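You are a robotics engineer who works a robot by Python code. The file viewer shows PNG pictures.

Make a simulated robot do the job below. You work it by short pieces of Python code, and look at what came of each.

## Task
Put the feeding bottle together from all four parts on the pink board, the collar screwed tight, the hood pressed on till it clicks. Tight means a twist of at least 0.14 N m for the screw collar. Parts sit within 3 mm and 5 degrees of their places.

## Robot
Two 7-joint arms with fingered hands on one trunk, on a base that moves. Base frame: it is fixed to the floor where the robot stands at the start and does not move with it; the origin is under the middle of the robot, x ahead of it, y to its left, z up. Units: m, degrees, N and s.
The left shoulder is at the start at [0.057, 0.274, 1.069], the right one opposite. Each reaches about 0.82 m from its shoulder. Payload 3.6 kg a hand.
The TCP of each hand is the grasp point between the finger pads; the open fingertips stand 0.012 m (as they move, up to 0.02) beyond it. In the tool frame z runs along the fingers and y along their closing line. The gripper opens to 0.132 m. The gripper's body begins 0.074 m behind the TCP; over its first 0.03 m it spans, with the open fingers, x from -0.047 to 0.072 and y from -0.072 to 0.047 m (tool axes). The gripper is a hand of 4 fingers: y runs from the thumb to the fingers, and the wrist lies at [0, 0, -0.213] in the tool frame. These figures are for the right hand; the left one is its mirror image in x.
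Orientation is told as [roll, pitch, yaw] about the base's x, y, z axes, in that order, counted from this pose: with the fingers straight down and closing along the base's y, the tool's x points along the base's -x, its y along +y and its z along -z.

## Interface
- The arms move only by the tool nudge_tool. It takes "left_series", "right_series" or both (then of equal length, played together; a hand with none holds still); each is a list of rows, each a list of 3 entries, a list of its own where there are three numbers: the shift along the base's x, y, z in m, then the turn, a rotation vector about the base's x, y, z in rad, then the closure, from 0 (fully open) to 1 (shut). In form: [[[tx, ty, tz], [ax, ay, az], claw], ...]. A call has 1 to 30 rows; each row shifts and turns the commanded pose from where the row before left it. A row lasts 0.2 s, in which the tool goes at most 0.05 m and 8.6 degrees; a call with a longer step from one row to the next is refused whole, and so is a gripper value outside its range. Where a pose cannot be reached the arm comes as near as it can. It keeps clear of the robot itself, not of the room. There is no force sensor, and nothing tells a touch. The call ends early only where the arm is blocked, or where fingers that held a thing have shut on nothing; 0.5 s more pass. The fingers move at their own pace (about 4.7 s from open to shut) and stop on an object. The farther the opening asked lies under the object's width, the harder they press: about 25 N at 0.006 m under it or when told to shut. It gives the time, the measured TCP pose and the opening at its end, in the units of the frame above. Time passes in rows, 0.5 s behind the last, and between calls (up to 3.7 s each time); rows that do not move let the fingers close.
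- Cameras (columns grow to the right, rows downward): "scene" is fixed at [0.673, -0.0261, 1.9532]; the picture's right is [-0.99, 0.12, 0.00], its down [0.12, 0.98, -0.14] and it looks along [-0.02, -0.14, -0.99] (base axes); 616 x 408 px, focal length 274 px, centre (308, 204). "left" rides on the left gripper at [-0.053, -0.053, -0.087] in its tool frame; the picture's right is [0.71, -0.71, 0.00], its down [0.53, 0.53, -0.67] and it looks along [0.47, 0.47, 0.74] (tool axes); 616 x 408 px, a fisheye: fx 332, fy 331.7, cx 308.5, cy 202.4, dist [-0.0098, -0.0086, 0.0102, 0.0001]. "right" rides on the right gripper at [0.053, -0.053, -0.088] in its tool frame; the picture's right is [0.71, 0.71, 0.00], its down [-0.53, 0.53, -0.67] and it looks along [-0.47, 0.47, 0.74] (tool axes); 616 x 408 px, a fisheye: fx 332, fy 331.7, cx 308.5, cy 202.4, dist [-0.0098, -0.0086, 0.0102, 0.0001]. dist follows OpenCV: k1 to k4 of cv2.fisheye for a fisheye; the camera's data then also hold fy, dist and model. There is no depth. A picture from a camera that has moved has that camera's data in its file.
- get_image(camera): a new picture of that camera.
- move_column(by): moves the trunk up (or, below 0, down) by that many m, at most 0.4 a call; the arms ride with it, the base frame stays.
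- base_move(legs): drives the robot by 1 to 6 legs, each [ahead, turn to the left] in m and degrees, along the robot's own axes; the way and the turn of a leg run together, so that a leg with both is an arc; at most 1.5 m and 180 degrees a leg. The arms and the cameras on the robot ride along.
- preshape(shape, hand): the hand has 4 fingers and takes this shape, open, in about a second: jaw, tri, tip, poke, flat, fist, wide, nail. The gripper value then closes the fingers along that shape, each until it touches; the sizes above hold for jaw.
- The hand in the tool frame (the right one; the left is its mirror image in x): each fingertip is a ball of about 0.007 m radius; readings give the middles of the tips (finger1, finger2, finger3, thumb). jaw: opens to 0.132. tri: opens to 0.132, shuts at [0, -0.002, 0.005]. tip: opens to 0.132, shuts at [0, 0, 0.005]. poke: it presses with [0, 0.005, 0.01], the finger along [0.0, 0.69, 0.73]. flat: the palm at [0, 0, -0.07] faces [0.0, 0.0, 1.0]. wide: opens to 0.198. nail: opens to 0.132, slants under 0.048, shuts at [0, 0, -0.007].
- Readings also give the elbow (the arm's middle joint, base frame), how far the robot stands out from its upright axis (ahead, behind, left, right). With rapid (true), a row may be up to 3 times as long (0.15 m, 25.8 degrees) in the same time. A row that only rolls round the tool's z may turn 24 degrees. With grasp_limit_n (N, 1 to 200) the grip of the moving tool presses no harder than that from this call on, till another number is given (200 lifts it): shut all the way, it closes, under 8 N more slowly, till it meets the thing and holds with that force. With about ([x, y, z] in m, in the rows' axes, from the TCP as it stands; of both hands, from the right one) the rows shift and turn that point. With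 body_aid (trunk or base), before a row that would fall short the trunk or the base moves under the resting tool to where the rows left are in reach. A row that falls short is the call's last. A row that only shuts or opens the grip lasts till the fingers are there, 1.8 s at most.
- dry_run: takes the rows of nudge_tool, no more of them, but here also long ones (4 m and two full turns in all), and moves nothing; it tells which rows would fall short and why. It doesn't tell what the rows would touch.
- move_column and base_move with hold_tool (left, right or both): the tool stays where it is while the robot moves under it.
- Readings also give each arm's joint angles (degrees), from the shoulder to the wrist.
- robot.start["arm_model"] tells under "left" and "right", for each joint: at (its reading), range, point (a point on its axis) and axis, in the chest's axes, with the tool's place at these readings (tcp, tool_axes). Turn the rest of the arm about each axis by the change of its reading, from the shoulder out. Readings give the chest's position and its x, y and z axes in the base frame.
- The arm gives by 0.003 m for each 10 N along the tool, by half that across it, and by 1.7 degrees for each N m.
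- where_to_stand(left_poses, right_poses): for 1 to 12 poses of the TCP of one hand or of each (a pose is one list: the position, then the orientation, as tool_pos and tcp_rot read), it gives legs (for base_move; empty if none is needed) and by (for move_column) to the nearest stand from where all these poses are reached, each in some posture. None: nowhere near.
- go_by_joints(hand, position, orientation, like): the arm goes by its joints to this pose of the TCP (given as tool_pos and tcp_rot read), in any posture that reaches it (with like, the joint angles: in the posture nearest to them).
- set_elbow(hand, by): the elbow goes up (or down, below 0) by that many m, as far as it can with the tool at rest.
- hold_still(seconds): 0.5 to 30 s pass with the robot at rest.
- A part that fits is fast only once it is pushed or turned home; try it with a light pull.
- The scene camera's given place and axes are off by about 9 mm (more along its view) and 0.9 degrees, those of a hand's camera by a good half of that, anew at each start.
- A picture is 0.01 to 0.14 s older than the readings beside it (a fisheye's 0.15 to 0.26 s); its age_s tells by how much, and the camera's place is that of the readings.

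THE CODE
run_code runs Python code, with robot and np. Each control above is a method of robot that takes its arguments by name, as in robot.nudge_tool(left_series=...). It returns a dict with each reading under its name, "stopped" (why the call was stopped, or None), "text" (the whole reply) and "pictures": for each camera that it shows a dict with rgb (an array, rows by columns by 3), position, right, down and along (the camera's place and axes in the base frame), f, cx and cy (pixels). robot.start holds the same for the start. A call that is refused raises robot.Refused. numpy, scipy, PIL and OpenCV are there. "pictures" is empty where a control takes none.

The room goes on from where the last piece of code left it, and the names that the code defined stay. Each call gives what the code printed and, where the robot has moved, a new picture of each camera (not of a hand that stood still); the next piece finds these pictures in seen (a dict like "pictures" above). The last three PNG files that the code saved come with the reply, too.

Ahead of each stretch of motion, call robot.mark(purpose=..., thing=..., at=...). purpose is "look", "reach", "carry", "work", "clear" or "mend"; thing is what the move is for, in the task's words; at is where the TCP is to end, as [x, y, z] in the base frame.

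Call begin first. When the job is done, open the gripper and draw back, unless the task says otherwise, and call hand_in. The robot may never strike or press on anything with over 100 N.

Request:
begin()

```text
The code runs in /workdir/runs/start0.
clock: 0.0
left_tool_pos: [0.4198, -0.0032, 1.057]
left_tcp_rot: [0.0, 0.0, 0.0]
left_width: 0.1317
left_shape: jaw
left_fingertips: [[-0.073, -0.0005, 0.0046], [0.0001, 0.0725, 0.0047], [0.0735, 0.0, 0.0041], [0.0001, -0.0733, 0.005]]
left_joint angles: [112.5, 27.2, -61.3, 79.7, -72.3, 106.4, -8.5]
left_elbow: [0.3478, 0.2625, 1.1788]
right_tool_pos: [0.3104, -0.4619, 1.068]
right_tcp_rot: [0.0, 0.0, 0.1]
right_width: 0.1319
right_shape: jaw
right_fingertips: [[0.0721, 0.0, 0.0044], [0.0004, 0.0719, 0.0045], [-0.0715, 0.0002, 0.005], [0.0001, -0.0732, 0.0042]]
right_joint angles: [26.1, 137.5, -12.8, 108.6, -43.0, 88.1, 101.0]
right_elbow: [0.0238, -0.4991, 1.2694]
trunk travel left (down, up): [-0.321, 0.354]
robot x, y, heading: [0.003, -0.0012, 0.2]
stands out: [0.5, 0.25, 0.347, 0.57]
chest position: [0.0185, -0.0, 1.045]
chest axes: [[0.9967, 0.0, -0.0811], [0.0, 1.0, 0.0], [0.0811, 0.0, 0.9967]]
at 0 s; pictures: scene, right, left
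```

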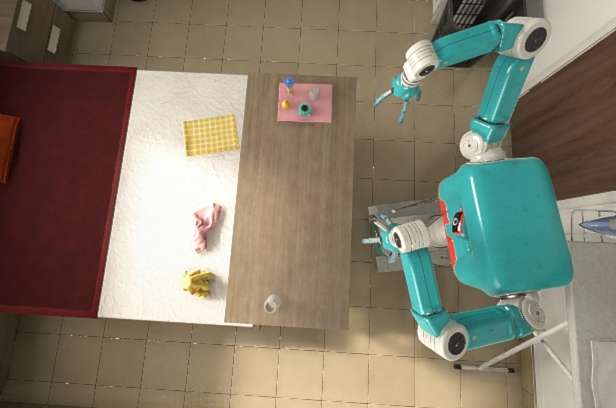

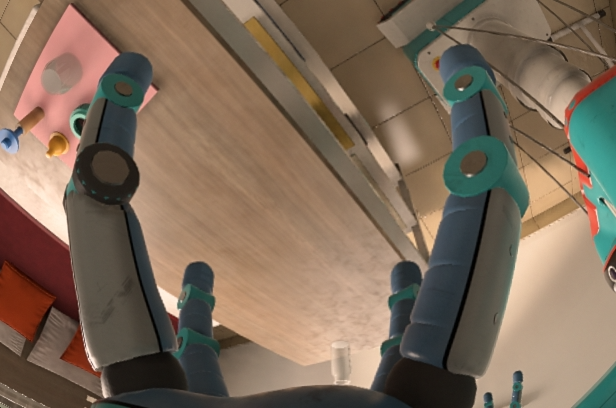

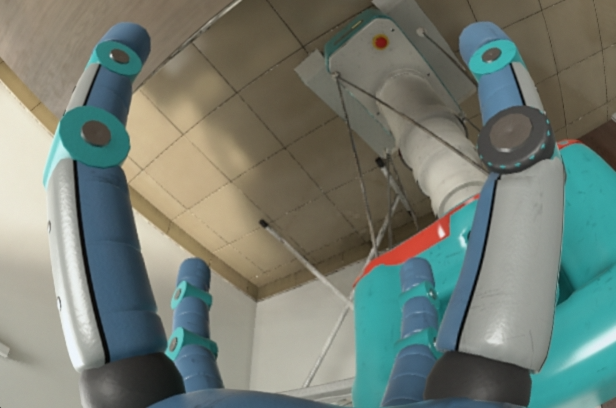

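```python
from PIL import Image
import cv2, json
S=robot.start
print([k for k in S]); print(S['arm_model'])
for c,p in S['pictures'].items():
    print(c,{k:v for k,v in p.items() if k!='rgb'})
def crop(p,box,s,name):
    im=Image.fromarray(np.asarray(p['rgb'] if isinstance(p,dict) else p).astype('uint8')).crop(box)
    im=im.resize((im.width*s,im.height*s),Image.BICUBIC); im.save(name)
crop(S['pictures']['scene'],(265,65,345,135),12,'a.png')
crop(S['pictures']['right'],(0,0,170,190),5,'b.png')
crop(S['pictures']['scene'],(220,50,420,350),4,'c.png')
```

```text
['stopped', 'text', 'clock', 'left_tool_pos', 'left_tcp_rot', 'left_width', 'left_shape', 'left_fingertips', 'left_joint angles', 'left_elbow', 'right_tool_pos', 'right_tcp_rot', 'right_width', 'right_shape', 'right_fingertips', 'right_joint angles', 'right_elbow', 'trunk travel left (down, up)', 'robot x, y, heading', 'stands out', 'chest position', 'chest axes', 'pictures', 'arm_model']
{'left': {'at': [112.54, 27.19, -61.32, 79.75, -72.28, 106.45, -8.53], 'range': [[-66.0, 170.0], [-23.0, 147.0], [-147.0, 147.0], [2.0, 144.0], [-164.0, 164.0], [-115.0, 115.0], [-172.0, 172.0]], 'point': [[0.0191, 0.2146, 0.0014], [0.0376, 0.2744, 0.028], [0.1227, 0.2795, 0.0666], [0.3201, 0.263, 0.1633], [0.3573, 0.1822, 0.2011], [0.3807, -0.0035, 0.2586], [0.3851, -0.0035, 0.2038]], 'axis': [[0.0002, -0.9554, -0.2955], [-0.384, -0.2729, 0.8821], [-0.9092, -0.0544, -0.4127], [0.414, -0.2216, -0.8829], [-0.1191, 0.9484, -0.2939], [0.9856, 0.1486, 0.0802], [-0.0811, 0.0001, 0.9967]], 'slides': [False, False, False, False, False, False, False], 'tcp': [0.3979, -0.0035, 0.0464], 'tool_axes': [[-0.9967, -0.0003, -0.0811], [-0.0002, 1.0, -0.0002], [0.0811, -0.0001, -0.9967]]}, 'right': {'at': [26.12, 137.51, -12.82, 108.56, -42.99,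 88.07, 100.98], 'range': [[-66.0, 170.0], [-23.0, 147.0], [-147.0, 147.0], [2.0, 144.0], [-164.0, 164.0], [-115.0, 115.0], [-172.0, 172.0]], 'point': [[0.0191, -0.2145, 0.0015], [0.0279, -0.282, 0.0034], [0.0071, -0.3466, 0.0678], [-0.0136, -0.4983, 0.2262], [0.0795, -0.5002, 0.2521], [0.2716, -0.4629, 0.2611], [0.276, -0.4629, 0.2063]], 'axis': [[-0.0002, -0.9553, 0.2956], [-0.8975, -0.1301, -0.4213], [-0.2228, -0.6907, 0.688], [-0.1718, 0.7225, 0.6697], [0.9806, 0.1905, 0.0461], [-0.19, 0.9817, -0.0155], [0.0811, -0.0001, -0.9967]], 'slides': [False, False, False, False, False, False, False], 'tcp': [0.2888, -0.4629, 0.0489], 'tool_axes': [[-0.9967, -0.0001, -0.0811], [0.0, 1.0, -0.0001], [0.0811, -0.0001, -0.9967]]}}
scene {'position': array([ 0.673 , -0.0261,  1.9532]), 'right': array([-0.9925,  0.122 ,  0.    ]), 'down': array([ 0.1208,  0.9826, -0.1413]), 'along': array([-0.0172, -0.1402, -0.99  ]), 'f': 273.6, 'cx': 308.0, 'cy': 204.0, 'age_s': 0.11}
right {'position': array([ 0.2563, -0.5174,  1.1551]), 'right': array([-7.071e-01,  7.071e-01,  6.000e-04]), 'down': array([0.5267, 0.5261, 0.6677]), 'along': array([ 0.4718,  0.4725, -0.7444]), 'f': 332.0, 'cx': 308.5, 'cy': 202.4, 'fy': 331.7, 'dist': array([-0.0098, -0.0086,  0.0102,  0.0001]), 'model': 'fisheye', 'age_s': 0.175}
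left {'position': array([ 0.4711, -0.0572,  1.144 ]), 'right': array([-7.067e-01, -7.075e-01,  4.000e-04]), 'down': array([-0.5259,  0.5257,  0.6686]), 'along': array([-0.4733,  0.4724, -0.7436]), 'f': 332.0, 'cx': 308.5, 'cy': 202.4, 'fy': 331.7, 'dist': array([-0.0098, -0.0086,  0.0102,  0.0001]), 'model': 'fisheye', 'age_s': 0.176}
at 0 s; pictures: a.png, b.png, c.png
```

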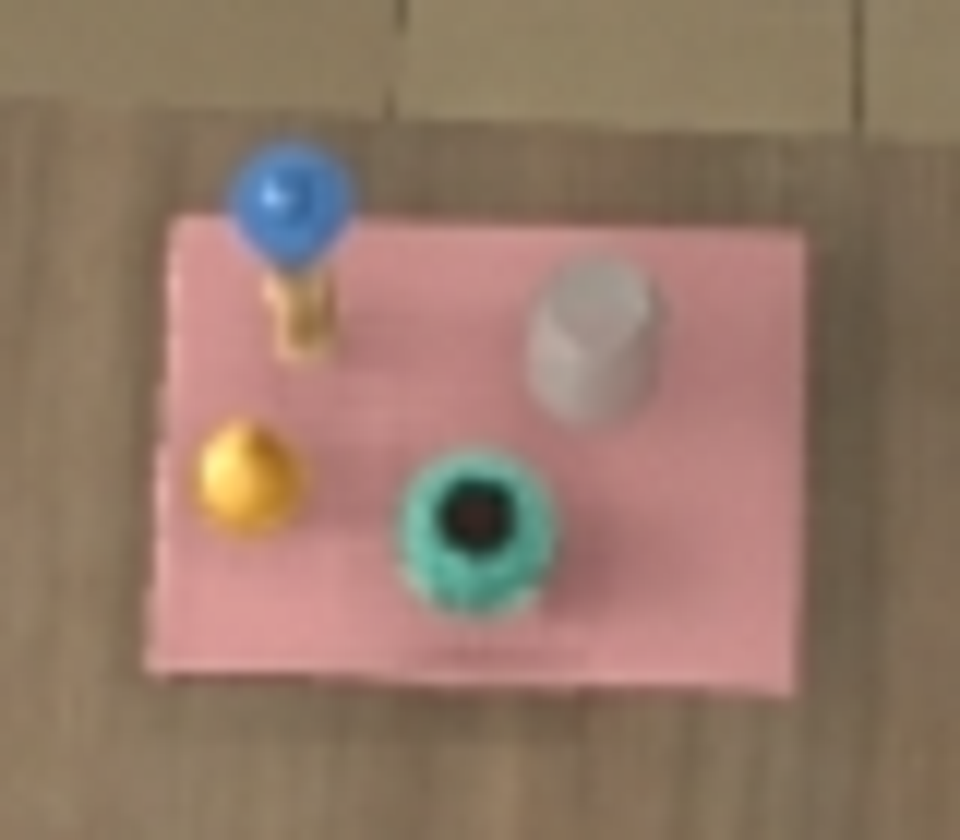

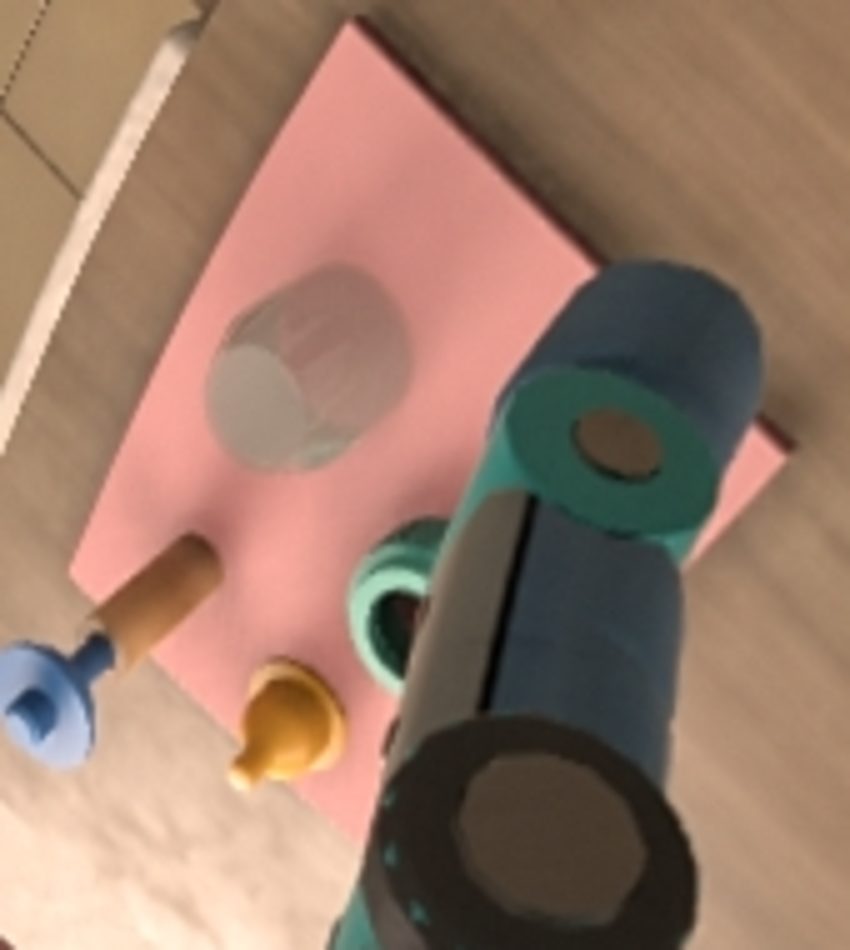

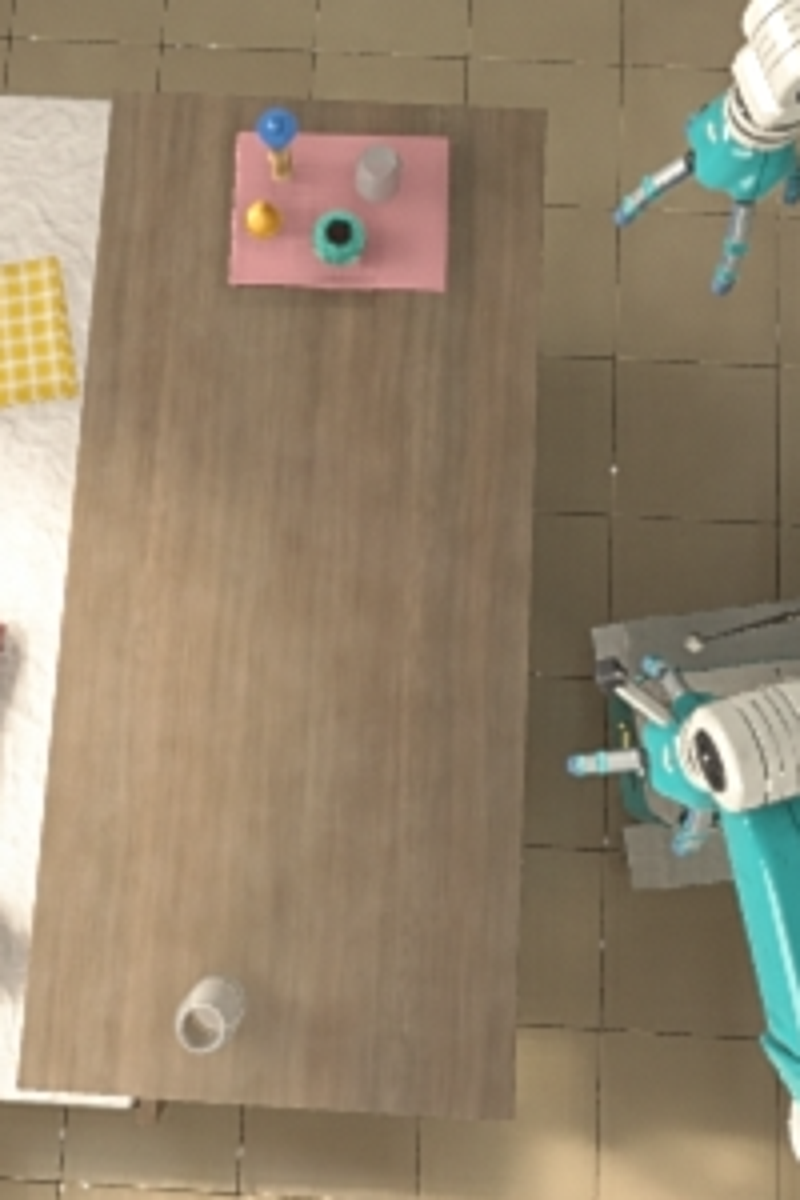

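```python
from scipy.spatial.transform import Rotation as Rot
def ray(p,u,v):
    x=(u-p['cx'])/p['f']; y=(v-p['cy'])/p.get('fy',p['f'])
    if p.get('model')=='fisheye':
        td=np.hypot(x,y); k=p['dist']; t=td
        for _ in range(20):
            t=t-(t*(1+k[0]*t**2+k[1]*t**4+k[2]*t**6+k[3]*t**8)-td)/(1+3*k[0]*t**2+5*k[1]*t**4+7*k[2]*t**6+9*k[3]*t**8)
        s=np.sin(t)/max(td,1e-9); d=np.array([x*s,y*s,np.cos(t)])
    else: d=np.array([x,y,1.])
    d=d[0]*np.array(p['right'])+d[1]*np.array(p['down'])+d[2]*np.array(p['along'])
    return np.array(p['position']),d/np.linalg.norm(d)
def proj(p,X):
    X=np.atleast_2d(X)-np.array(p['position'])
    x=X@np.array(p['right']);y=X@np.array(p['down']);z=X@np.array(p['along'])
    if p.get('model')=='fisheye':
        r=np.hypot(x,y);t=np.arctan2(r,z);k=p['dist']
        td=t*(1+k[0]*t**2+k[1]*t**4+k[2]*t**6+k[3]*t**8); s=td/np.maximum(r,1e-9)
        return np.c_[p['cx']+p['f']*x*s,p['cy']+p['fy']*y*s]
    return np.c_[p['cx']+p['f']*x/z,p['cy']+p['f']*y/z]
def tri(*rs):
    A=np.zeros((3,3));b=np.zeros(3)
    for o,d in rs:
        M=np.eye(3)-np.outer(d,d);A+=M;b+=M@o
    X=np.linalg.solve(A,b)
    return X,[np.linalg.norm(np.cross(X-o,d)) for o,d in rs]
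def onz(p,u,v,z):
    o,d=ray(p,u,v);return o+d*(z-o[2])/d[2]
np.set_printoptions(precision=4,suppress=True)
P0=S['pictures'];sc=P0['scene'];r0=P0['right']
def A(u,v):return (265+u/12-.5,65+v/12-.5)
def B(u,v):return (u/5-.5,v/5-.5)
for n,a,b in [('c1',(805,232),(352,20)),('c2',(795,692),(788,455)),('c3',(172,217),(70,573)),('teat tip',(248,430),(240,778)),('blue top',(288,195),(25,720)),('hood top',(603,295),(255,405))]:
    print(n,tri(ray(sc,*A(*a)),ray(r0,*B(*b))))
crop(r0,(310,325,370,395),12,'a.png')
crop(sc,(252,283,292,323),20,'b.png')
```

```text
c1 (array([ 0.4747, -0.7355,  0.7717]), [np.float64(0.004448542165309018), np.float64(0.004448542165308762)])
c2 (array([ 0.5027, -0.5542,  0.7691]), [np.float64(0.0015743402286275466), np.float64(0.0015743402286273699)])
c3 (array([ 0.7177, -0.7747,  0.7663]), [np.float64(0.00472852510664854), np.float64(0.004728525106648487)])
teat tip (array([ 0.6968, -0.6605,  0.8085]), [np.float64(0.003941805819607525), np.float64(0.003941805819607556)])
blue top (array([ 0.672 , -0.7199,  0.8598]), [np.float64(0.0037558819392588738), np.float64(0.0037558819392593317)])
hood top (array([ 0.5599, -0.6933,  0.8155]), [np.float64(0.004359688005552989), np.float64(0.004359688005552943)])
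at 0 s; pictures: a.png, b.png
```

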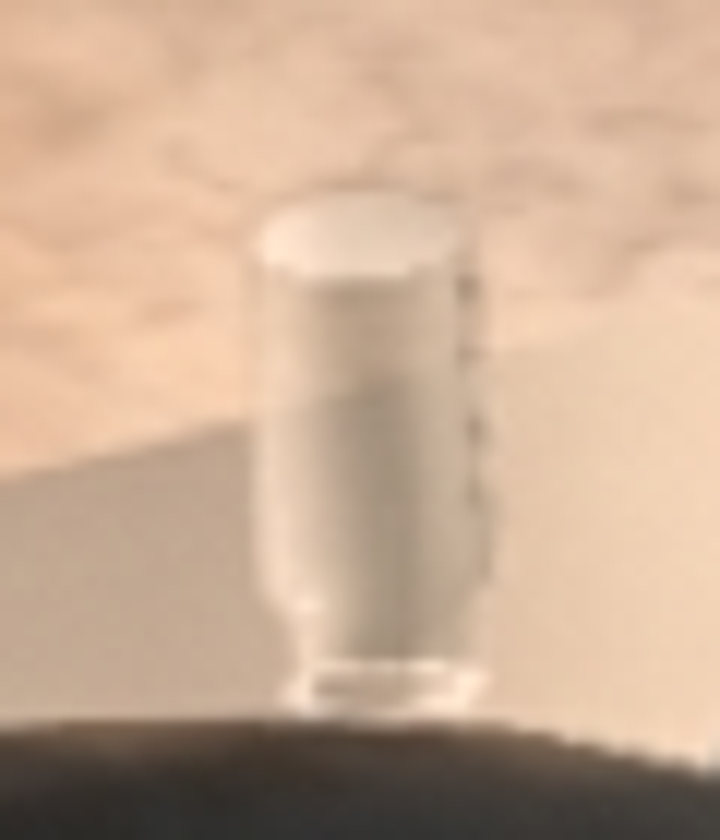

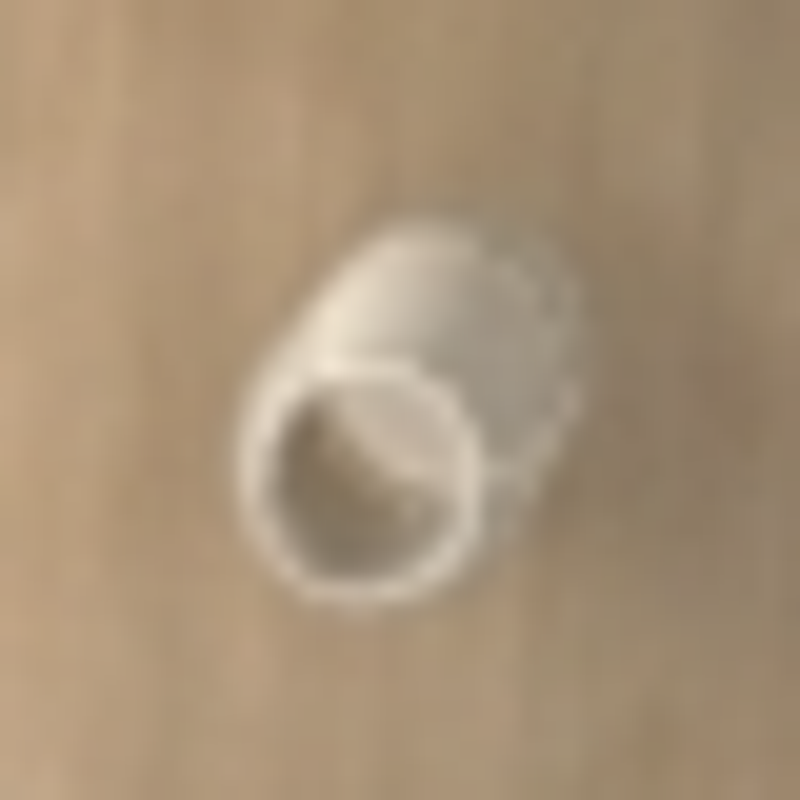

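```python
print('bottle top',tri(ray(sc,252+365/20-.5,283+483/20-.5),ray(r0,310+385/12-.5,325+688/12-.5)))
print('bottle bot',tri(ray(sc,252+452/20-.5,283+355/20-.5),ray(r0,310+360/12-.5,325+235/12-.5)))
print(onz(sc,252+452/20-.5,283+355/20-.5,0.76))
def C(u,v):return (220+u/4-.5,50+v/4-.5)
for q in [(546,110),(514,1119),(18,1088),(112,95)]:
    print(onz(sc,*C(*q),0.76))
for n,q,z in [('collar',(478,518),0.79),('teat',(250,485),0.77),('hood',(590,360),0.77),('stand',(308,335),0.77)]:
    print(n,onz(sc,*A(*q),z))
```

```text
bottle top (array([0.8428, 0.1942, 0.8762]), [np.float64(0.003244300324828661), np.float64(0.0032443003248286096)])
bottle bot (array([0.8421, 0.1945, 0.756 ]), [np.float64(0.002148194084104292), np.float64(0.0021481940841043177)])
[0.8432 0.1924 0.76  ]
[ 0.3537 -0.7682  0.76  ]
[0.5519 0.3444 0.76  ]
[1.0584 0.2514 0.76  ]
[ 0.86   -0.8497  0.76  ]
collar [ 0.6156 -0.6296  0.79  ]
teat [ 0.6998 -0.664   0.77  ]
hood [ 0.5639 -0.6991  0.77  ]
stand [ 0.6707 -0.7227  0.77  ]
at 0 s; pictures: none, as the robot has not moved
```

```python
l0=P0['left']
crop(r0,(150,0,616,300),3,'a.png')
crop(l0,(270,0,520,230),4,'b.png')
crop(sc,(340,0,616,408),3,'c.png')
R0=np.array([[-1,0,0],[0,1,0],[0,0,-1.]])
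def rpy2R(r): return Rot.from_euler('xyz',r,degrees=True).as_matrix()@R0
def R2rpy(R): return Rot.from_matrix(R@R0.T).as_euler('xyz',degrees=True)
def sideR(az,tilt,camside):
    # tool z along azimuth az, tilted down; camera diagonal (-x,-y of the left hand) horizontal; camside +1 = to the left of the heading
    a=np.radians(az);t=np.radians(tilt)
    z=np.array([np.cos(a)*np.cos(t),np.sin(a)*np.cos(t),-np.sin(t)])
    c=camside*np.array([-np.sin(a),np.cos(a),0])
    w=np.cross(z,c)
    x=(-c+w)/np.sqrt(2); y=np.cross(z,x)
    return np.c_[x,y,z]
R=sideR(0,15,1);print(R@np.array([-.053,-.053,-.087]))
for cs in (1,-1):
  print(robot.where_to_stand(left_poses=[[0.843,0.194,0.81,*R2rpy(sideR(0,15,cs))],[0.6,-0.38,0.81,*R2rpy(sideR(-70,15,cs))]],
     right_poses=[[0.70,-0.664,0.785,0,0,0],[0.671,-0.722,0.93,0,0,0],[0.6,-0.38,0.98,0,0,0]])['text'])
```

```text
[-0.084   0.075   0.0225]
legs: [[0.0, -56.3], [0.2704, 0.0], [0.0, 56.3]]
by: -0.1
legs: [[0.0, -56.3], [0.2704, 0.0], [0.0, 56.3]]
by: -0.1
at 0 s; pictures: scene, a.png, b.png, c.png
```

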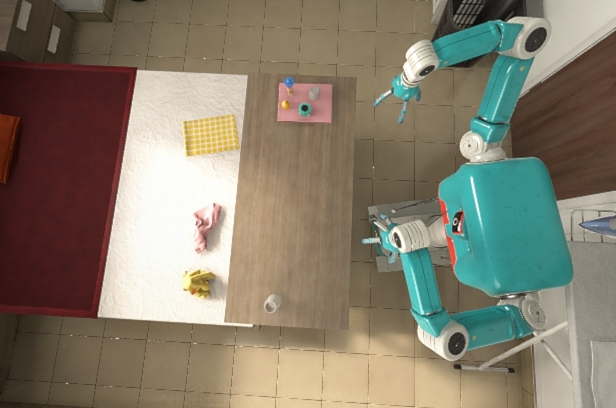

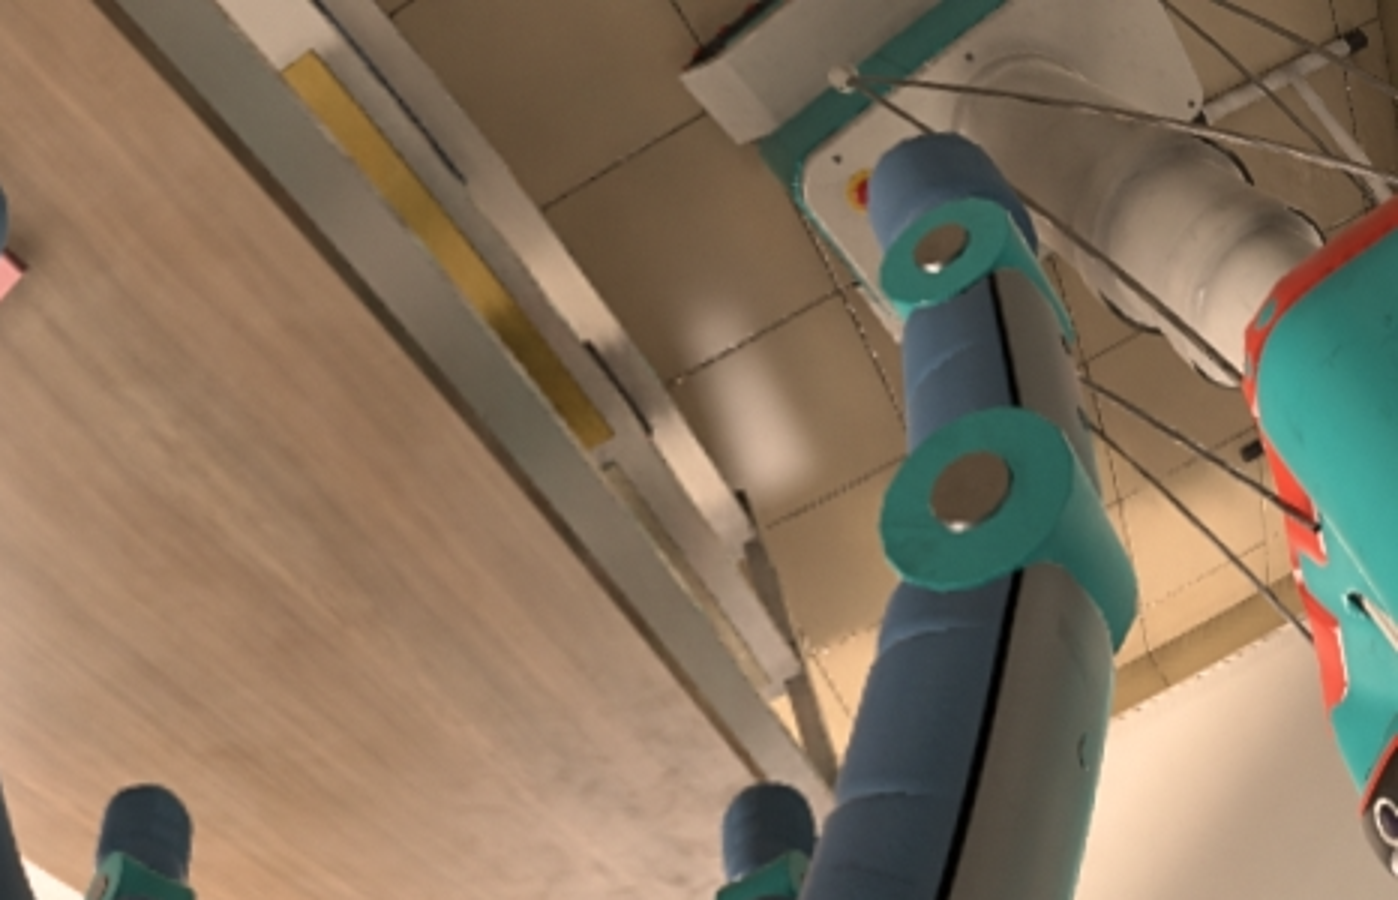

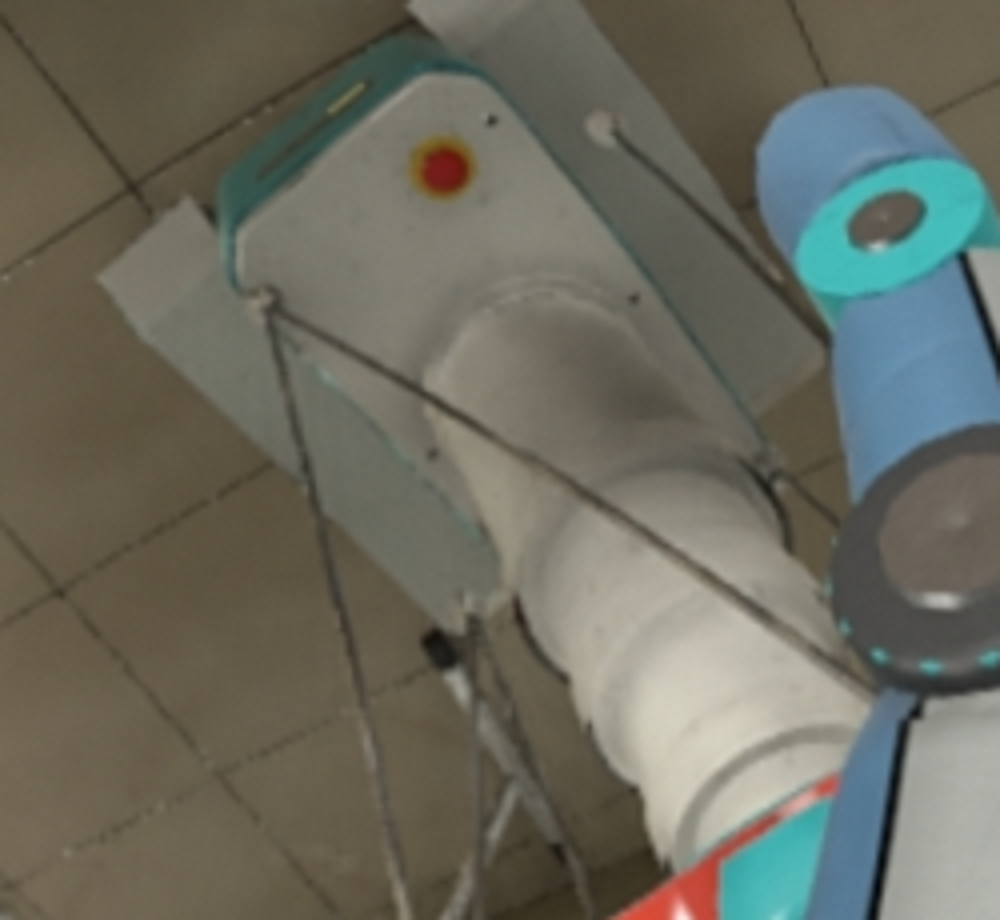

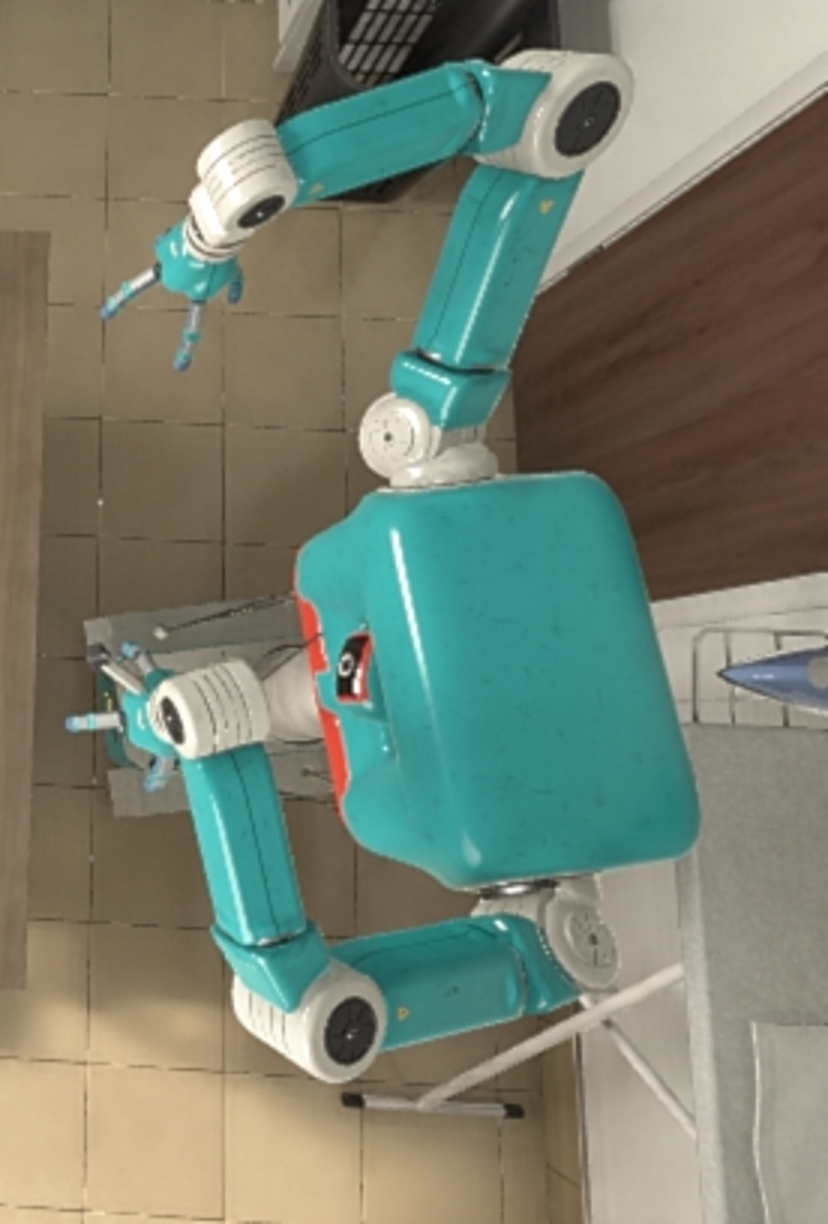

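```python
n=np.array([0.9845,-0.1754,0]);tv=np.array([0.1754,0.9845,0])
def D(u,v):return (150+u/3-.5,v/3-.5)
for q in [(70,0),(450,420),(750,778)]:
    X=onz(r0,*D(*q),0.757);print('edge',X@n,X@tv)
for q in [(375,0),(545,207),(668,382),(738,492),(795,660),(833,780),(755,545)]:
    o,d=ray(r0,*D(*q)); X=o+d*(0.485-o@n)/(d@n); Y=o+d*(0.40-o@tv)/(d@tv); Z=onz(r0,*D(*q),0)
    print('flush: v,z',round(X@tv,3),round(X[2],3),' at v=.4: u,z',round(Y@n,3),round(Y[2],3),'floor',round(Z@n,3),round(Z@tv,3))
print('base corner',tri(ray(r0,*D(682,77)),ray(sc,340+84/3-.5,620/3-.5),ray(l0,270+408/4-.5,8/4-.5)))
print('ironing foot',tri(ray(r0,*D(1355,42)),ray(l0,270+438/4-.5,648/4-.5)))
AM=S['arm_model']
def fk(h,q,allp=False):
    m=AM[h];R=np.eye(3);t=np.zeros(3);pts=[];axs=[]
    for i in range(7):
        a=np.array(m['axis'][i]);a/=np.linalg.norm(a);p=np.array(m['point'][i])
        pts.append(R@p+t);axs.append(R@a)
        Ri=Rot.from_rotvec(a*np.radians(q[i]-m['at'][i])).as_matrix()
        t=t+R@(p-Ri@p);R=R@Ri
    P=R@np.array(m['tcp'])+t;RR=R@np.array(m['tool_axes']).T
    return (P,RR,np.array(pts),np.array(axs)) if allp else (P,RR)
for j4 in (2,15,30,45,60):
    q=list(AM['right']['at']);q[3]=j4;P,RR,pts,ax=fk('right',q,1);print(j4,np.linalg.norm(pts[5]-pts[1]))
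Cx=np.array(S['chest axes']).T;print(Cx@fk('right',AM['right']['at'])[0]+S['chest position'],Cx@fk('right',AM['right']['at'])[1])
```

```text
edge 0.4938107138678509 -0.529949279913938
edge 0.4900942200586671 -0.275101930073925
edge 0.48520736321131347 0.0556752375981819
flush: v,z -0.426 0.178  at v=.4: u,z 3.557 -20.969 floor 0.511 -0.419
flush: v,z -0.131 0.106  at v=.4: u,z 0.711 -1.563 floor 0.499 -0.097
flush: v,z 0.152 0.082  at v=.4: u,z 0.542 -0.35 floor 0.496 0.199
flush: v,z 0.355 0.08  at v=.4: u,z 0.493 0.021 floor 0.496 0.416
flush: v,z 0.359 0.397  at v=.4: u,z 0.492 0.36 floor 0.559 0.791
flush: v,z 0.369 0.562  at v=.4: u,z 0.49 0.54 floor 0.62 1.16
flush: v,z 0.344 0.206  at v=.4: u,z 0.495 0.141 floor 0.516 0.52
base corner (array([ 0.2323, -0.1802,  0.0143]), [np.float64(0.02318518008897528), np.float64(0.05405455066527479), np.float64(0.07084273565061798)])
ironing foot (array([-0.4297,  0.266 ,  0.0593]), [np.float64(0.14122239272624043), np.float64(0.1412223927262402)])
2 0.6008731393614474
15 0.6024434648599027
30 0.5946499816556688
45 0.5766986796869221
60 0.5488983503136212
[ 0.3103 -0.4629  1.0703] [[-1.     -0.      0.    ]
 [-0.0001  1.     -0.0001]
 [ 0.     -0.0001 -1.    ]]
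at 0 s; pictures: none, as the robot has not moved
```

```python
from scipy.optimize import least_squares, fsolve
def Rz(a):return Rot.from_euler('z',a,degrees=True).as_matrix()
def ik(h,P,R,q0,cp,cR,w=2e-5):
    Pl=cR.T@(np.array(P)-cp);Rl=cR.T@R;rg=np.array(AM[h]['range']);q0=np.clip(q0,rg[:,0]+2.1,rg[:,1]-2.1)
    mid=rg.mean(1);hw=(rg[:,1]-rg[:,0])/2
    def f(q):
        p,r=fk(h,q);return np.r_[p-Pl,0.2*Rot.from_matrix(r@Rl.T).as_rotvec(),w*(q-q0),w*15*((q-mid)/hw)**6]
    s=least_squares(f,q0,bounds=(rg[:,0]+2,rg[:,1]-2))
    return s.x,np.linalg.norm(s.fun[:6]),cR@fk(h,s.x,1)[2][3]+cp
def track(h,poses,q,cp,cR,N=8):
    p,r=fk(h,q);p=cR@p+cp;r=cR@r
    for P,R in poses:
        rv=Rot.from_matrix(R@r.T).as_rotvec();em=0
        for i in range(1,N+1):
            q,e,el=ik(h,p+(np.array(P)-p)*i/N,Rot.from_rotvec(rv*i/N).as_matrix()@r,q,cp,cR);em=max(em,e)
        print(np.round(P,3),q.round(0),'err',round(em,4),round(e,4),'elbow',el.round(2));p=np.array(P);r=R
    return q
bp=0.185*n-0.17*tv;cR=Rz(-10)@Cx;cp=bp+Rz(-10)@np.array(S['chest position'])
asm=0.64*n-0.25*tv;print(bp,asm)
for cs in (1,-1):
    print('camside',cs)
    track('left',[([0.70,0.16,0.87],sideR(10,15,cs)),([0.843,0.194,0.81],sideR(10,15,cs)),(asm+[0,0,.81],sideR(-75,15,cs))],np.array(AM['left']['at']),cp,cR)
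for yaw in (0,-90,90):
    print('yaw',yaw)
    track('right',[([0.671,-0.722,0.96],rpy2R([0,0,yaw])),([0.70,-0.664,0.78],rpy2R([0,0,yaw])),(asm+[0,0,.99],rpy2R([0,0,yaw])),(asm+[0,0,.87],rpy2R([0,0,yaw]))],np.array(AM['right']['at']),cp,cR)
```

```text
[ 0.1523 -0.1998  0.    ] [ 0.5862 -0.3584  0.    ]
camside 1
[0.7  0.16 0.87] [  24.  -21.   51.  134. -162.   65.    5.] err 0.017 0.017 elbow [ 0.33 -0.05  0.77]
[0.843 0.194 0.81 ] [  68.  -15.  100.   97. -162.   52.  -39.] err 0.0162 0.0065 elbow [ 0.48 -0.08  0.89]
[ 0.586 -0.358  0.81 ] [  14.  -20.  -13.  105. -141.   67.   -6.] err 0.1441 0.0 elbow [ 0.29 -0.05  0.76]
camside -1
[0.7  0.16 0.87] [  20.  -18.   47.  134. -162.   64. -170.] err 0.0184 0.0184 elbow [ 0.32 -0.03  0.76]
[0.843 0.194 0.81 ] [  31.   -3.   47.   96. -162.   43. -170.] err 0.0184 0.0144 elbow [0.4  0.03 0.77]
[ 0.586 -0.358  0.81 ] [  20.   -3.  -25.  105. -136.   54. -170.] err 0.0021 0.0 elbow [0.34 0.02 0.75]
yaw 0
[ 0.671 -0.722  0.96 ] [-64. 145.  65.  68. -59.  71.  93.] err 0.0608 0.0608 elbow [ 0.29 -0.71  1.19]
[ 0.7   -0.664  0.78 ] [-64. 145.  46.  91. -61.  36. 105.] err 0.1246 0.1246 elbow [ 0.29 -0.71  1.18]
[ 0.586 -0.358  0.99 ] [-63. 145.  90. 113. -65.  63. 145.] err 0.1129 0.1129 elbow [ 0.29 -0.7   1.2 ]
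[ 0.586 -0.358  0.87 ] [-64. 145.  74. 120. -74.  46. 147.] err 0.1292 0.1292 elbow [ 0.29 -0.7   1.19]
yaw -90
[ 0.671 -0.722  0.96 ] [-64. 145.  61.  64. -51.  71. 170.] err 0.0682 0.0682 elbow [ 0.29 -0.71  1.19]
[ 0.7   -0.664  0.78 ] [-64. 145.  41.  86. -40.  34. 170.] err 0.1309 0.1309 elbow [ 0.29 -0.71  1.18]
[ 0.586 -0.358  0.99 ] [-37. 145.  45. 112. -14.  38. 170.] err 0.174 0.174 elbow [ 0.25 -0.68  1.25]
[ 0.586 -0.358  0.87 ] [-58. 145.  51. 114. -21.  25. 170.] err 0.1757 0.1757 elbow [ 0.29 -0.7   1.2 ]
yaw 90
[ 0.671 -0.722  0.96 ] [-64. 145.  65.  68. -59.  71.   3.] err 0.0608 0.0608 elbow [ 0.29 -0.71  1.19]
[ 0.7   -0.664  0.78 ] [-64. 145.  46.  91. -61.  36.  15.] err 0.1246 0.1246 elbow [ 0.29 -0.71  1.18]
[ 0.586 -0.358  0.99 ] [-63. 145.  90. 113. -65.  63.  55.] err 0.1129 0.1129 elbow [ 0.29 -0.7   1.2 ]
[ 0.586 -0.358  0.87 ] [-64. 145.  74. 120. -74.  46.  57.] err 0.1292 0.1292 elbow [ 0.29 -0.7   1.19]
at 0 s; pictures: none, as the robot has not moved
```

```python
def sols(h,P,R,cp,cR,N=30,top=6):
    rg=np.array(AM[h]['range']);out=[];rs=np.random.RandomState(0)
    for _ in range(N):
        q,e,el=ik(h,P,R,rs.uniform(rg[:,0],rg[:,1]),cp,cR,w=5e-6)
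        if e<1e-3: out.append((min((q-rg[:,0]).min(),(rg[:,1]-q).min()),q,el))
    out.sort(key=lambda a:-a[0])
    for m,q,el in out[:top]:print('   ',round(m),q.round(0),el.round(2))
    return out
for cs in (1,-1):
    print('camside',cs)
    sols('left',[0.843,0.194,0.81],sideR(10,15,cs),cp,cR);print()
    sols('left',asm+[0,0,.81],sideR(-75,15,cs),cp,cR)
for P in ([0.671,-0.722,0.96],[0.70,-0.664,0.78],asm+[0,0,.99],asm+[0,0,.87]):
    print(P);sols('right',P,rpy2R([0,0,0]),cp,cR)
```

```text
camside 1
    48 [ 17.  37.  -0.  96.  -6. -42. -91.] [0.37 0.23 0.81]
    48 [ 17.  37.   0.  96.  -6. -42. -92.] [0.37 0.23 0.81]
    48 [  17.   31.    6.   96.   -4.  -42. -101.] [0.37 0.21 0.79]
    48 [  17.   30.    6.   96.   -4.  -42. -102.] [0.37 0.21 0.79]
    48 [  18.   26.   11.   96.   -2.  -41. -109.] [0.37 0.18 0.78]
    48 [ 18.  48. -11.  96.  -9. -44. -74.] [0.38 0.27 0.84]

    37 [  42.   26.  -55.  107.   33.  -27. -122.] [0.47 0.12 0.83]
    37 [  45.   28.  -58.  107.   29.  -25. -115.] [0.48 0.12 0.84]
    37 [ 53.  32. -68. 107.  13. -21. -90.] [0.51 0.13 0.88]
    37 [ 54.  32. -69. 107.  12. -21. -88.] [0.51 0.13 0.88]
    37 [ 55.  33. -71. 107.   8. -21. -84.] [0.51 0.13 0.89]
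    37 [ 64.  35. -81. 107. -11. -21. -56.] [0.54 0.12 0.93]
camside -1
    48 [ 17.  29.   7.  96.  -4. -42.  77.] [0.37 0.2  0.79]
    47 [ 20.  55. -20.  97. -10. -45. 117.] [0.38 0.29 0.87]
    47 [ 18.  24.  12.  96.  -2. -41.  68.] [0.37 0.18 0.78]
    29 [ 33.  70. -47.  97. -13. -49. 143.] [0.42 0.32 0.95]
    14 [ 40.  -9.  57.  98.  11. -45.   3.] [ 0.42 -0.01  0.79]
    13 [ 40. -10.  59.  98.  11. -45.   1.] [ 0.42 -0.01  0.8 ]

    38 [ 33.  18. -44. 106.  42. -35.  38.] [0.42 0.1  0.79]
    38 [ 39.  23. -51. 106.  37. -30.  50.] [0.45 0.11 0.81]
    37 [ 41.  25. -53. 107.  35. -28.  55.] [0.46 0.12 0.82]
    37 [ 41.  25. -54. 107.  35. -28.  55.] [0.46 0.12 0.82]
    37 [ 49.  30. -63. 107.  22. -23.  76.] [0.49 0.13 0.86]
    37 [ 64.  35. -81. 107. -11. -21. 123.] [0.54 0.12 0.93]
[0.671, -0.722, 0.96]
    26 [ 107.   58. -105.   48.  -61.   89.   87.] [ 0.38 -0.68  1.16]
    24 [ 113.   56. -123.   47.  -48.   84.   83.] [ 0.39 -0.66  1.19]
    22 [ 114.   56. -125.   47.  -46.   83.   82.] [ 0.39 -0.66  1.19]
    18 [ 108.   15.  110.   48. -100.  -97. -140.] [ 0.47 -0.52  1.13]
    13 [104.  14.  98.  48.  91. 102.  39.] [ 0.47 -0.52  1.11]
    10 [101.  13.  92.  48.  97. 105.  40.] [ 0.47 -0.53  1.1 ]
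[0.7, -0.664, 0.78]
    41 [  91.   47. -106.   48.  117.  -70.  -86.] [ 0.42 -0.66  1.08]
    38 [  92.   47. -109.   48.  -60.   69.   93.] [ 0.42 -0.65  1.08]
    27 [  96.   45. -120.   48.  -51.   66.   91.] [ 0.43 -0.64  1.09]
    27 [  94.    4.  115.   48.  -92.  -81. -134.] [ 0.47 -0.49  1.04]
    26 [  73.   44.  -55.   48. -104.   89.   96.] [ 0.41 -0.67  1.  ]
    25 [ 89.   2.  99.  48. 102.  88.  47.] [ 0.47 -0.49  1.01]
[ 0.5862 -0.3584  0.99  ]
    34 [122.  44. -94.  92. 121. -81. -33.] [ 0.41 -0.59  1.23]
    29 [ 129.   42. -105.   91.  -51.   75.  143.] [ 0.4  -0.57  1.26]
    28 [ 128.   43. -103.   91.  -53.   76.  144.] [ 0.4  -0.57  1.25]
    18 [106.  42. -71.  91. -73.  97. 154.] [ 0.44 -0.6   1.16]
    3 [ 153.   25. -144.   90.  -11.   59.  113.] [ 0.34 -0.46  1.33]
    2 [  92.   34.  -50.   91.   93. -113.  -23.] [ 0.46 -0.59  1.09]
[ 0.5862 -0.3584  0.87  ]
    41 [ 116.   39. -106.   97.  115.  -64.  -30.] [ 0.43 -0.58  1.2 ]
    27 [ 126.   35. -120.   97.  -52.   55.  143.] [ 0.42 -0.54  1.24]
    25 [ 121.   37. -113.   97.  -59.   59.  147.] [ 0.43 -0.56  1.22]
    15 [ 87.  37. -66.  97. -91.  95. 157.] [ 0.45 -0.61  1.06]
    15 [ 87.  37. -67.  97. -90.  95. 157.] [ 0.45 -0.61  1.06]
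    2 [  74.   27.  -46.   96.   74. -113.  -25.] [ 0.45 -0.59  0.98]
at 0 s; pictures: none, as the robot has not moved
```

```python
def sim(legs,s=(0.003,-0.0012,0.2)):
    x,y,h=s;um=0
    for a,t in legs:
        for _ in range(50):
            h+=t/100;x+=a/50*np.cos(np.radians(h));y+=a/50*np.sin(np.radians(h));h+=t/100
            for c in ([.25,.215,0],[.25,-.215,0],[-.25,.215,0]): um=max(um,(np.array([x,y,0])+Rz(h)@c)@n)
    return x,y,h,um
L=lambda v:[[0.04,-v[0]],[v[1],0],[0.12,v[0]-10.2]]
v=fsolve(lambda v:np.array(sim(L(v))[:2])-bp[:2],[70,0.1]);legs=np.round(L(v),3).tolist();print(legs,sim(legs))
def show(r,hs=('left','right')):
    print('stopped:',r['stopped'],'t',r['clock'])
    for h in hs:
        print(h,r[h+'_tool_pos'],r[h+'_tcp_rot'],'w',r[h+'_width'],'q',r[h+'_joint angles'],'el',r[h+'_elbow'],'\n   tips',r[h+'_fingertips'])
robot.mark(purpose='reach',thing='feeding bottle',at=[0.843,0.194,0.81])
r=robot.base_move(legs=legs);print(r['text'])
```

```text
[[0.04, -72.278], [0.107, 0.0], [0.12, 62.078]] (np.float64(0.15235828157033401), np.float64(-0.19995208182609941), -9.999999999999893, np.float64(0.4557281927676213))
clock: 7.2
left_tool_pos: [0.5558, -0.2839, 1.0571]
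left_tcp_rot: [0.0, 0.0, -10.6]
left_width: 0.1317
left_shape: jaw
left_fingertips: [[-0.073, -0.0005, 0.0046], [0.0001, 0.0725, 0.0047], [0.0735, 0.0, 0.0041], [0.0001, -0.0733, 0.005]]
left_joint angles: [112.5, 27.2, -61.3, 79.8, -72.2, 106.4, -8.5]
left_elbow: [0.5381, -0.0089, 1.1845]
right_tool_pos: [0.3654, -0.7161, 1.0677]
right_tcp_rot: [0.1, 0.0, -10.5]
right_width: 0.1319
right_shape: jaw
right_fingertips: [[0.0721, 0.0, 0.0044], [0.0004, 0.0719, 0.0045], [-0.0715, 0.0002, 0.005], [0.0001, -0.0732, 0.0042]]
right_joint angles: [25.9, 137.5, -12.7, 108.5, -43.0, 88.1, 101.0]
right_elbow: [0.0779, -0.697, 1.2682]
trunk travel left (down, up): [-0.321, 0.354]
robot x, y, heading: [0.1437, -0.2028, -10.5]
stands out: [0.498, 0.257, 0.347, 0.57]
chest position: [0.1629, -0.2075, 1.0443]
chest axes: [[0.9801, -0.1818, -0.0801], [0.1824, 0.9832, 0.0002], [0.0787, -0.0148, 0.9968]]
at 7 s; pictures: scene, right, left
```

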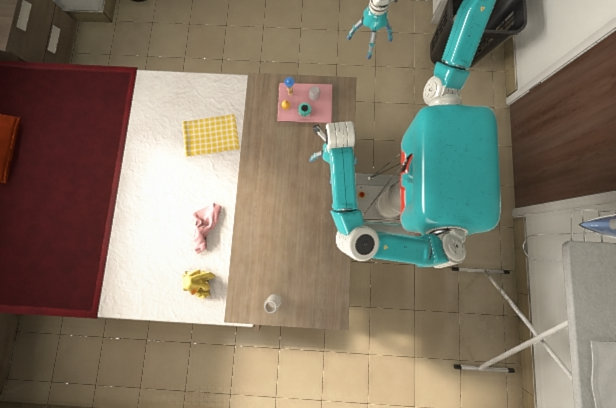

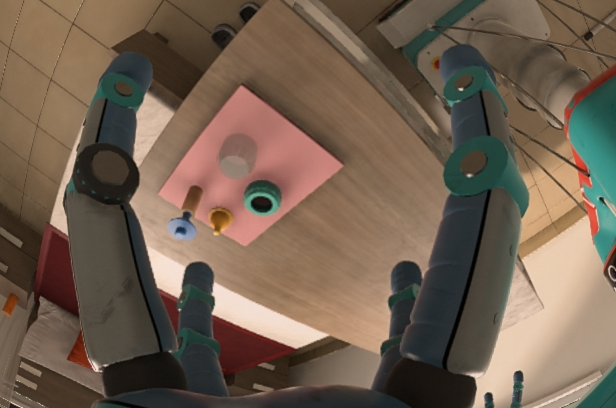

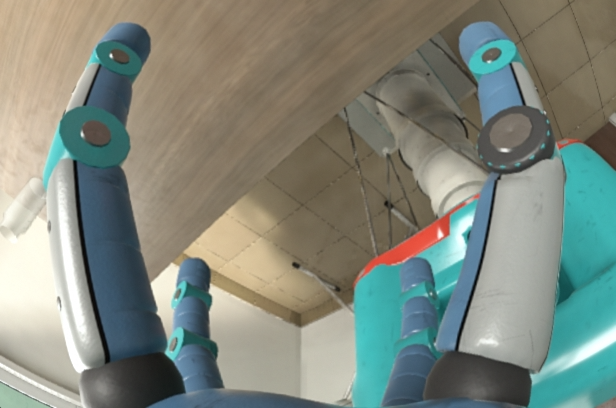

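```python
LOG={}
def snap(name,r,cams=('left','right'),k=4):
    d={'r':r}
    for c in cams:
        ps=[robot.get_image(camera=c) for _ in range(k)]
        p=dict(ps[-1]['pictures'][c]);p['rgb']=np.mean([np.asarray(q['pictures'][c]['rgb'],float) for q in ps],0).round().astype('uint8');d[c]=p
    LOG[name]=d;return d
LOG['start']={'r':S,**P0}
d=snap('base',r,('left','right','scene'))
def pose(r,h):return np.array(r[h+'_tool_pos']),rpy2R(r[h+'_tcp_rot'])
from PIL import ImageDraw
def view(p,box,s,name,pts=(),curves=(),gain=None):
    a=np.asarray(p['rgb']).astype('uint8')
    im=Image.fromarray(a).crop(box)
    if gain:
        b=np.asarray(im,float);lo,hi=np.percentile(b,gain),np.percentile(b,100-gain);im=Image.fromarray(np.clip((b-lo)/(hi-lo)*255,0,255).astype('uint8'))
    im=im.resize((im.width*s,im.height*s),Image.BICUBIC);dr=ImageDraw.Draw(im)
    T=lambda q:((q[0]+.5-box[0])*s,(q[1]+.5-box[1])*s)
    for q in pts:
        x,y=T(q);dr.ellipse([x-3,y-3,x+3,y+3],fill=(255,0,0))
    for c in curves:
        for q in c:
            x,y=T(q);dr.ellipse([x-1,y-1,x+1,y+1],fill=(255,0,0))
    im.save(name)
def circ(c,rad,ax=(0,0,1),N=60):
    ax=np.array(ax,float);ax/=np.linalg.norm(ax);a=np.cross(ax,[1,0.1,0.2]);a/=np.linalg.norm(a);b=np.cross(ax,a)
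    t=np.linspace(0,2*np.pi,N,endpoint=False)[:,None];return np.array(c)+rad*(np.cos(t)*a+np.sin(t)*b)
for h,f in (('left','a.png'),('right','b.png')):
    P,R=pose(r,h);p=d[h];T=np.array(r[h+'_fingertips'])@R.T+P
    print(h,R.T@(p['position']-P),R.T@p['right'],R.T@p['down'],R.T@p['along'],proj(p,T))
    view(p,(0,0,616,408),2,f,proj(p,T),[proj(p,circ(t,0.007,t-p['position'])) for t in T])
view(d['right'],(150,75,350,255),6,'c.png')
print(robot.get_image(camera='left')['text'])
```

```text
left [-0.0527 -0.0531 -0.0867] [ 0.7062 -0.7079  0.0003] [ 0.5271  0.5256 -0.6677] [0.4726 0.4717 0.7444] [[136.7105  55.9162]
 [201.6084 270.2734]
 [415.0837 272.2343]
 [479.5604  56.543 ]]
right [ 0.0545 -0.0537 -0.0882] [0.7075 0.7067 0.0004] [-0.5272  0.5284 -0.6656] [-0.4706  0.4707  0.7463] [[473.6055  63.2319]
 [412.264  270.4957]
 [203.9839 269.6411]
 [137.644   61.4811]]
taken
at 7 s; pictures: a.png, b.png, c.png
```

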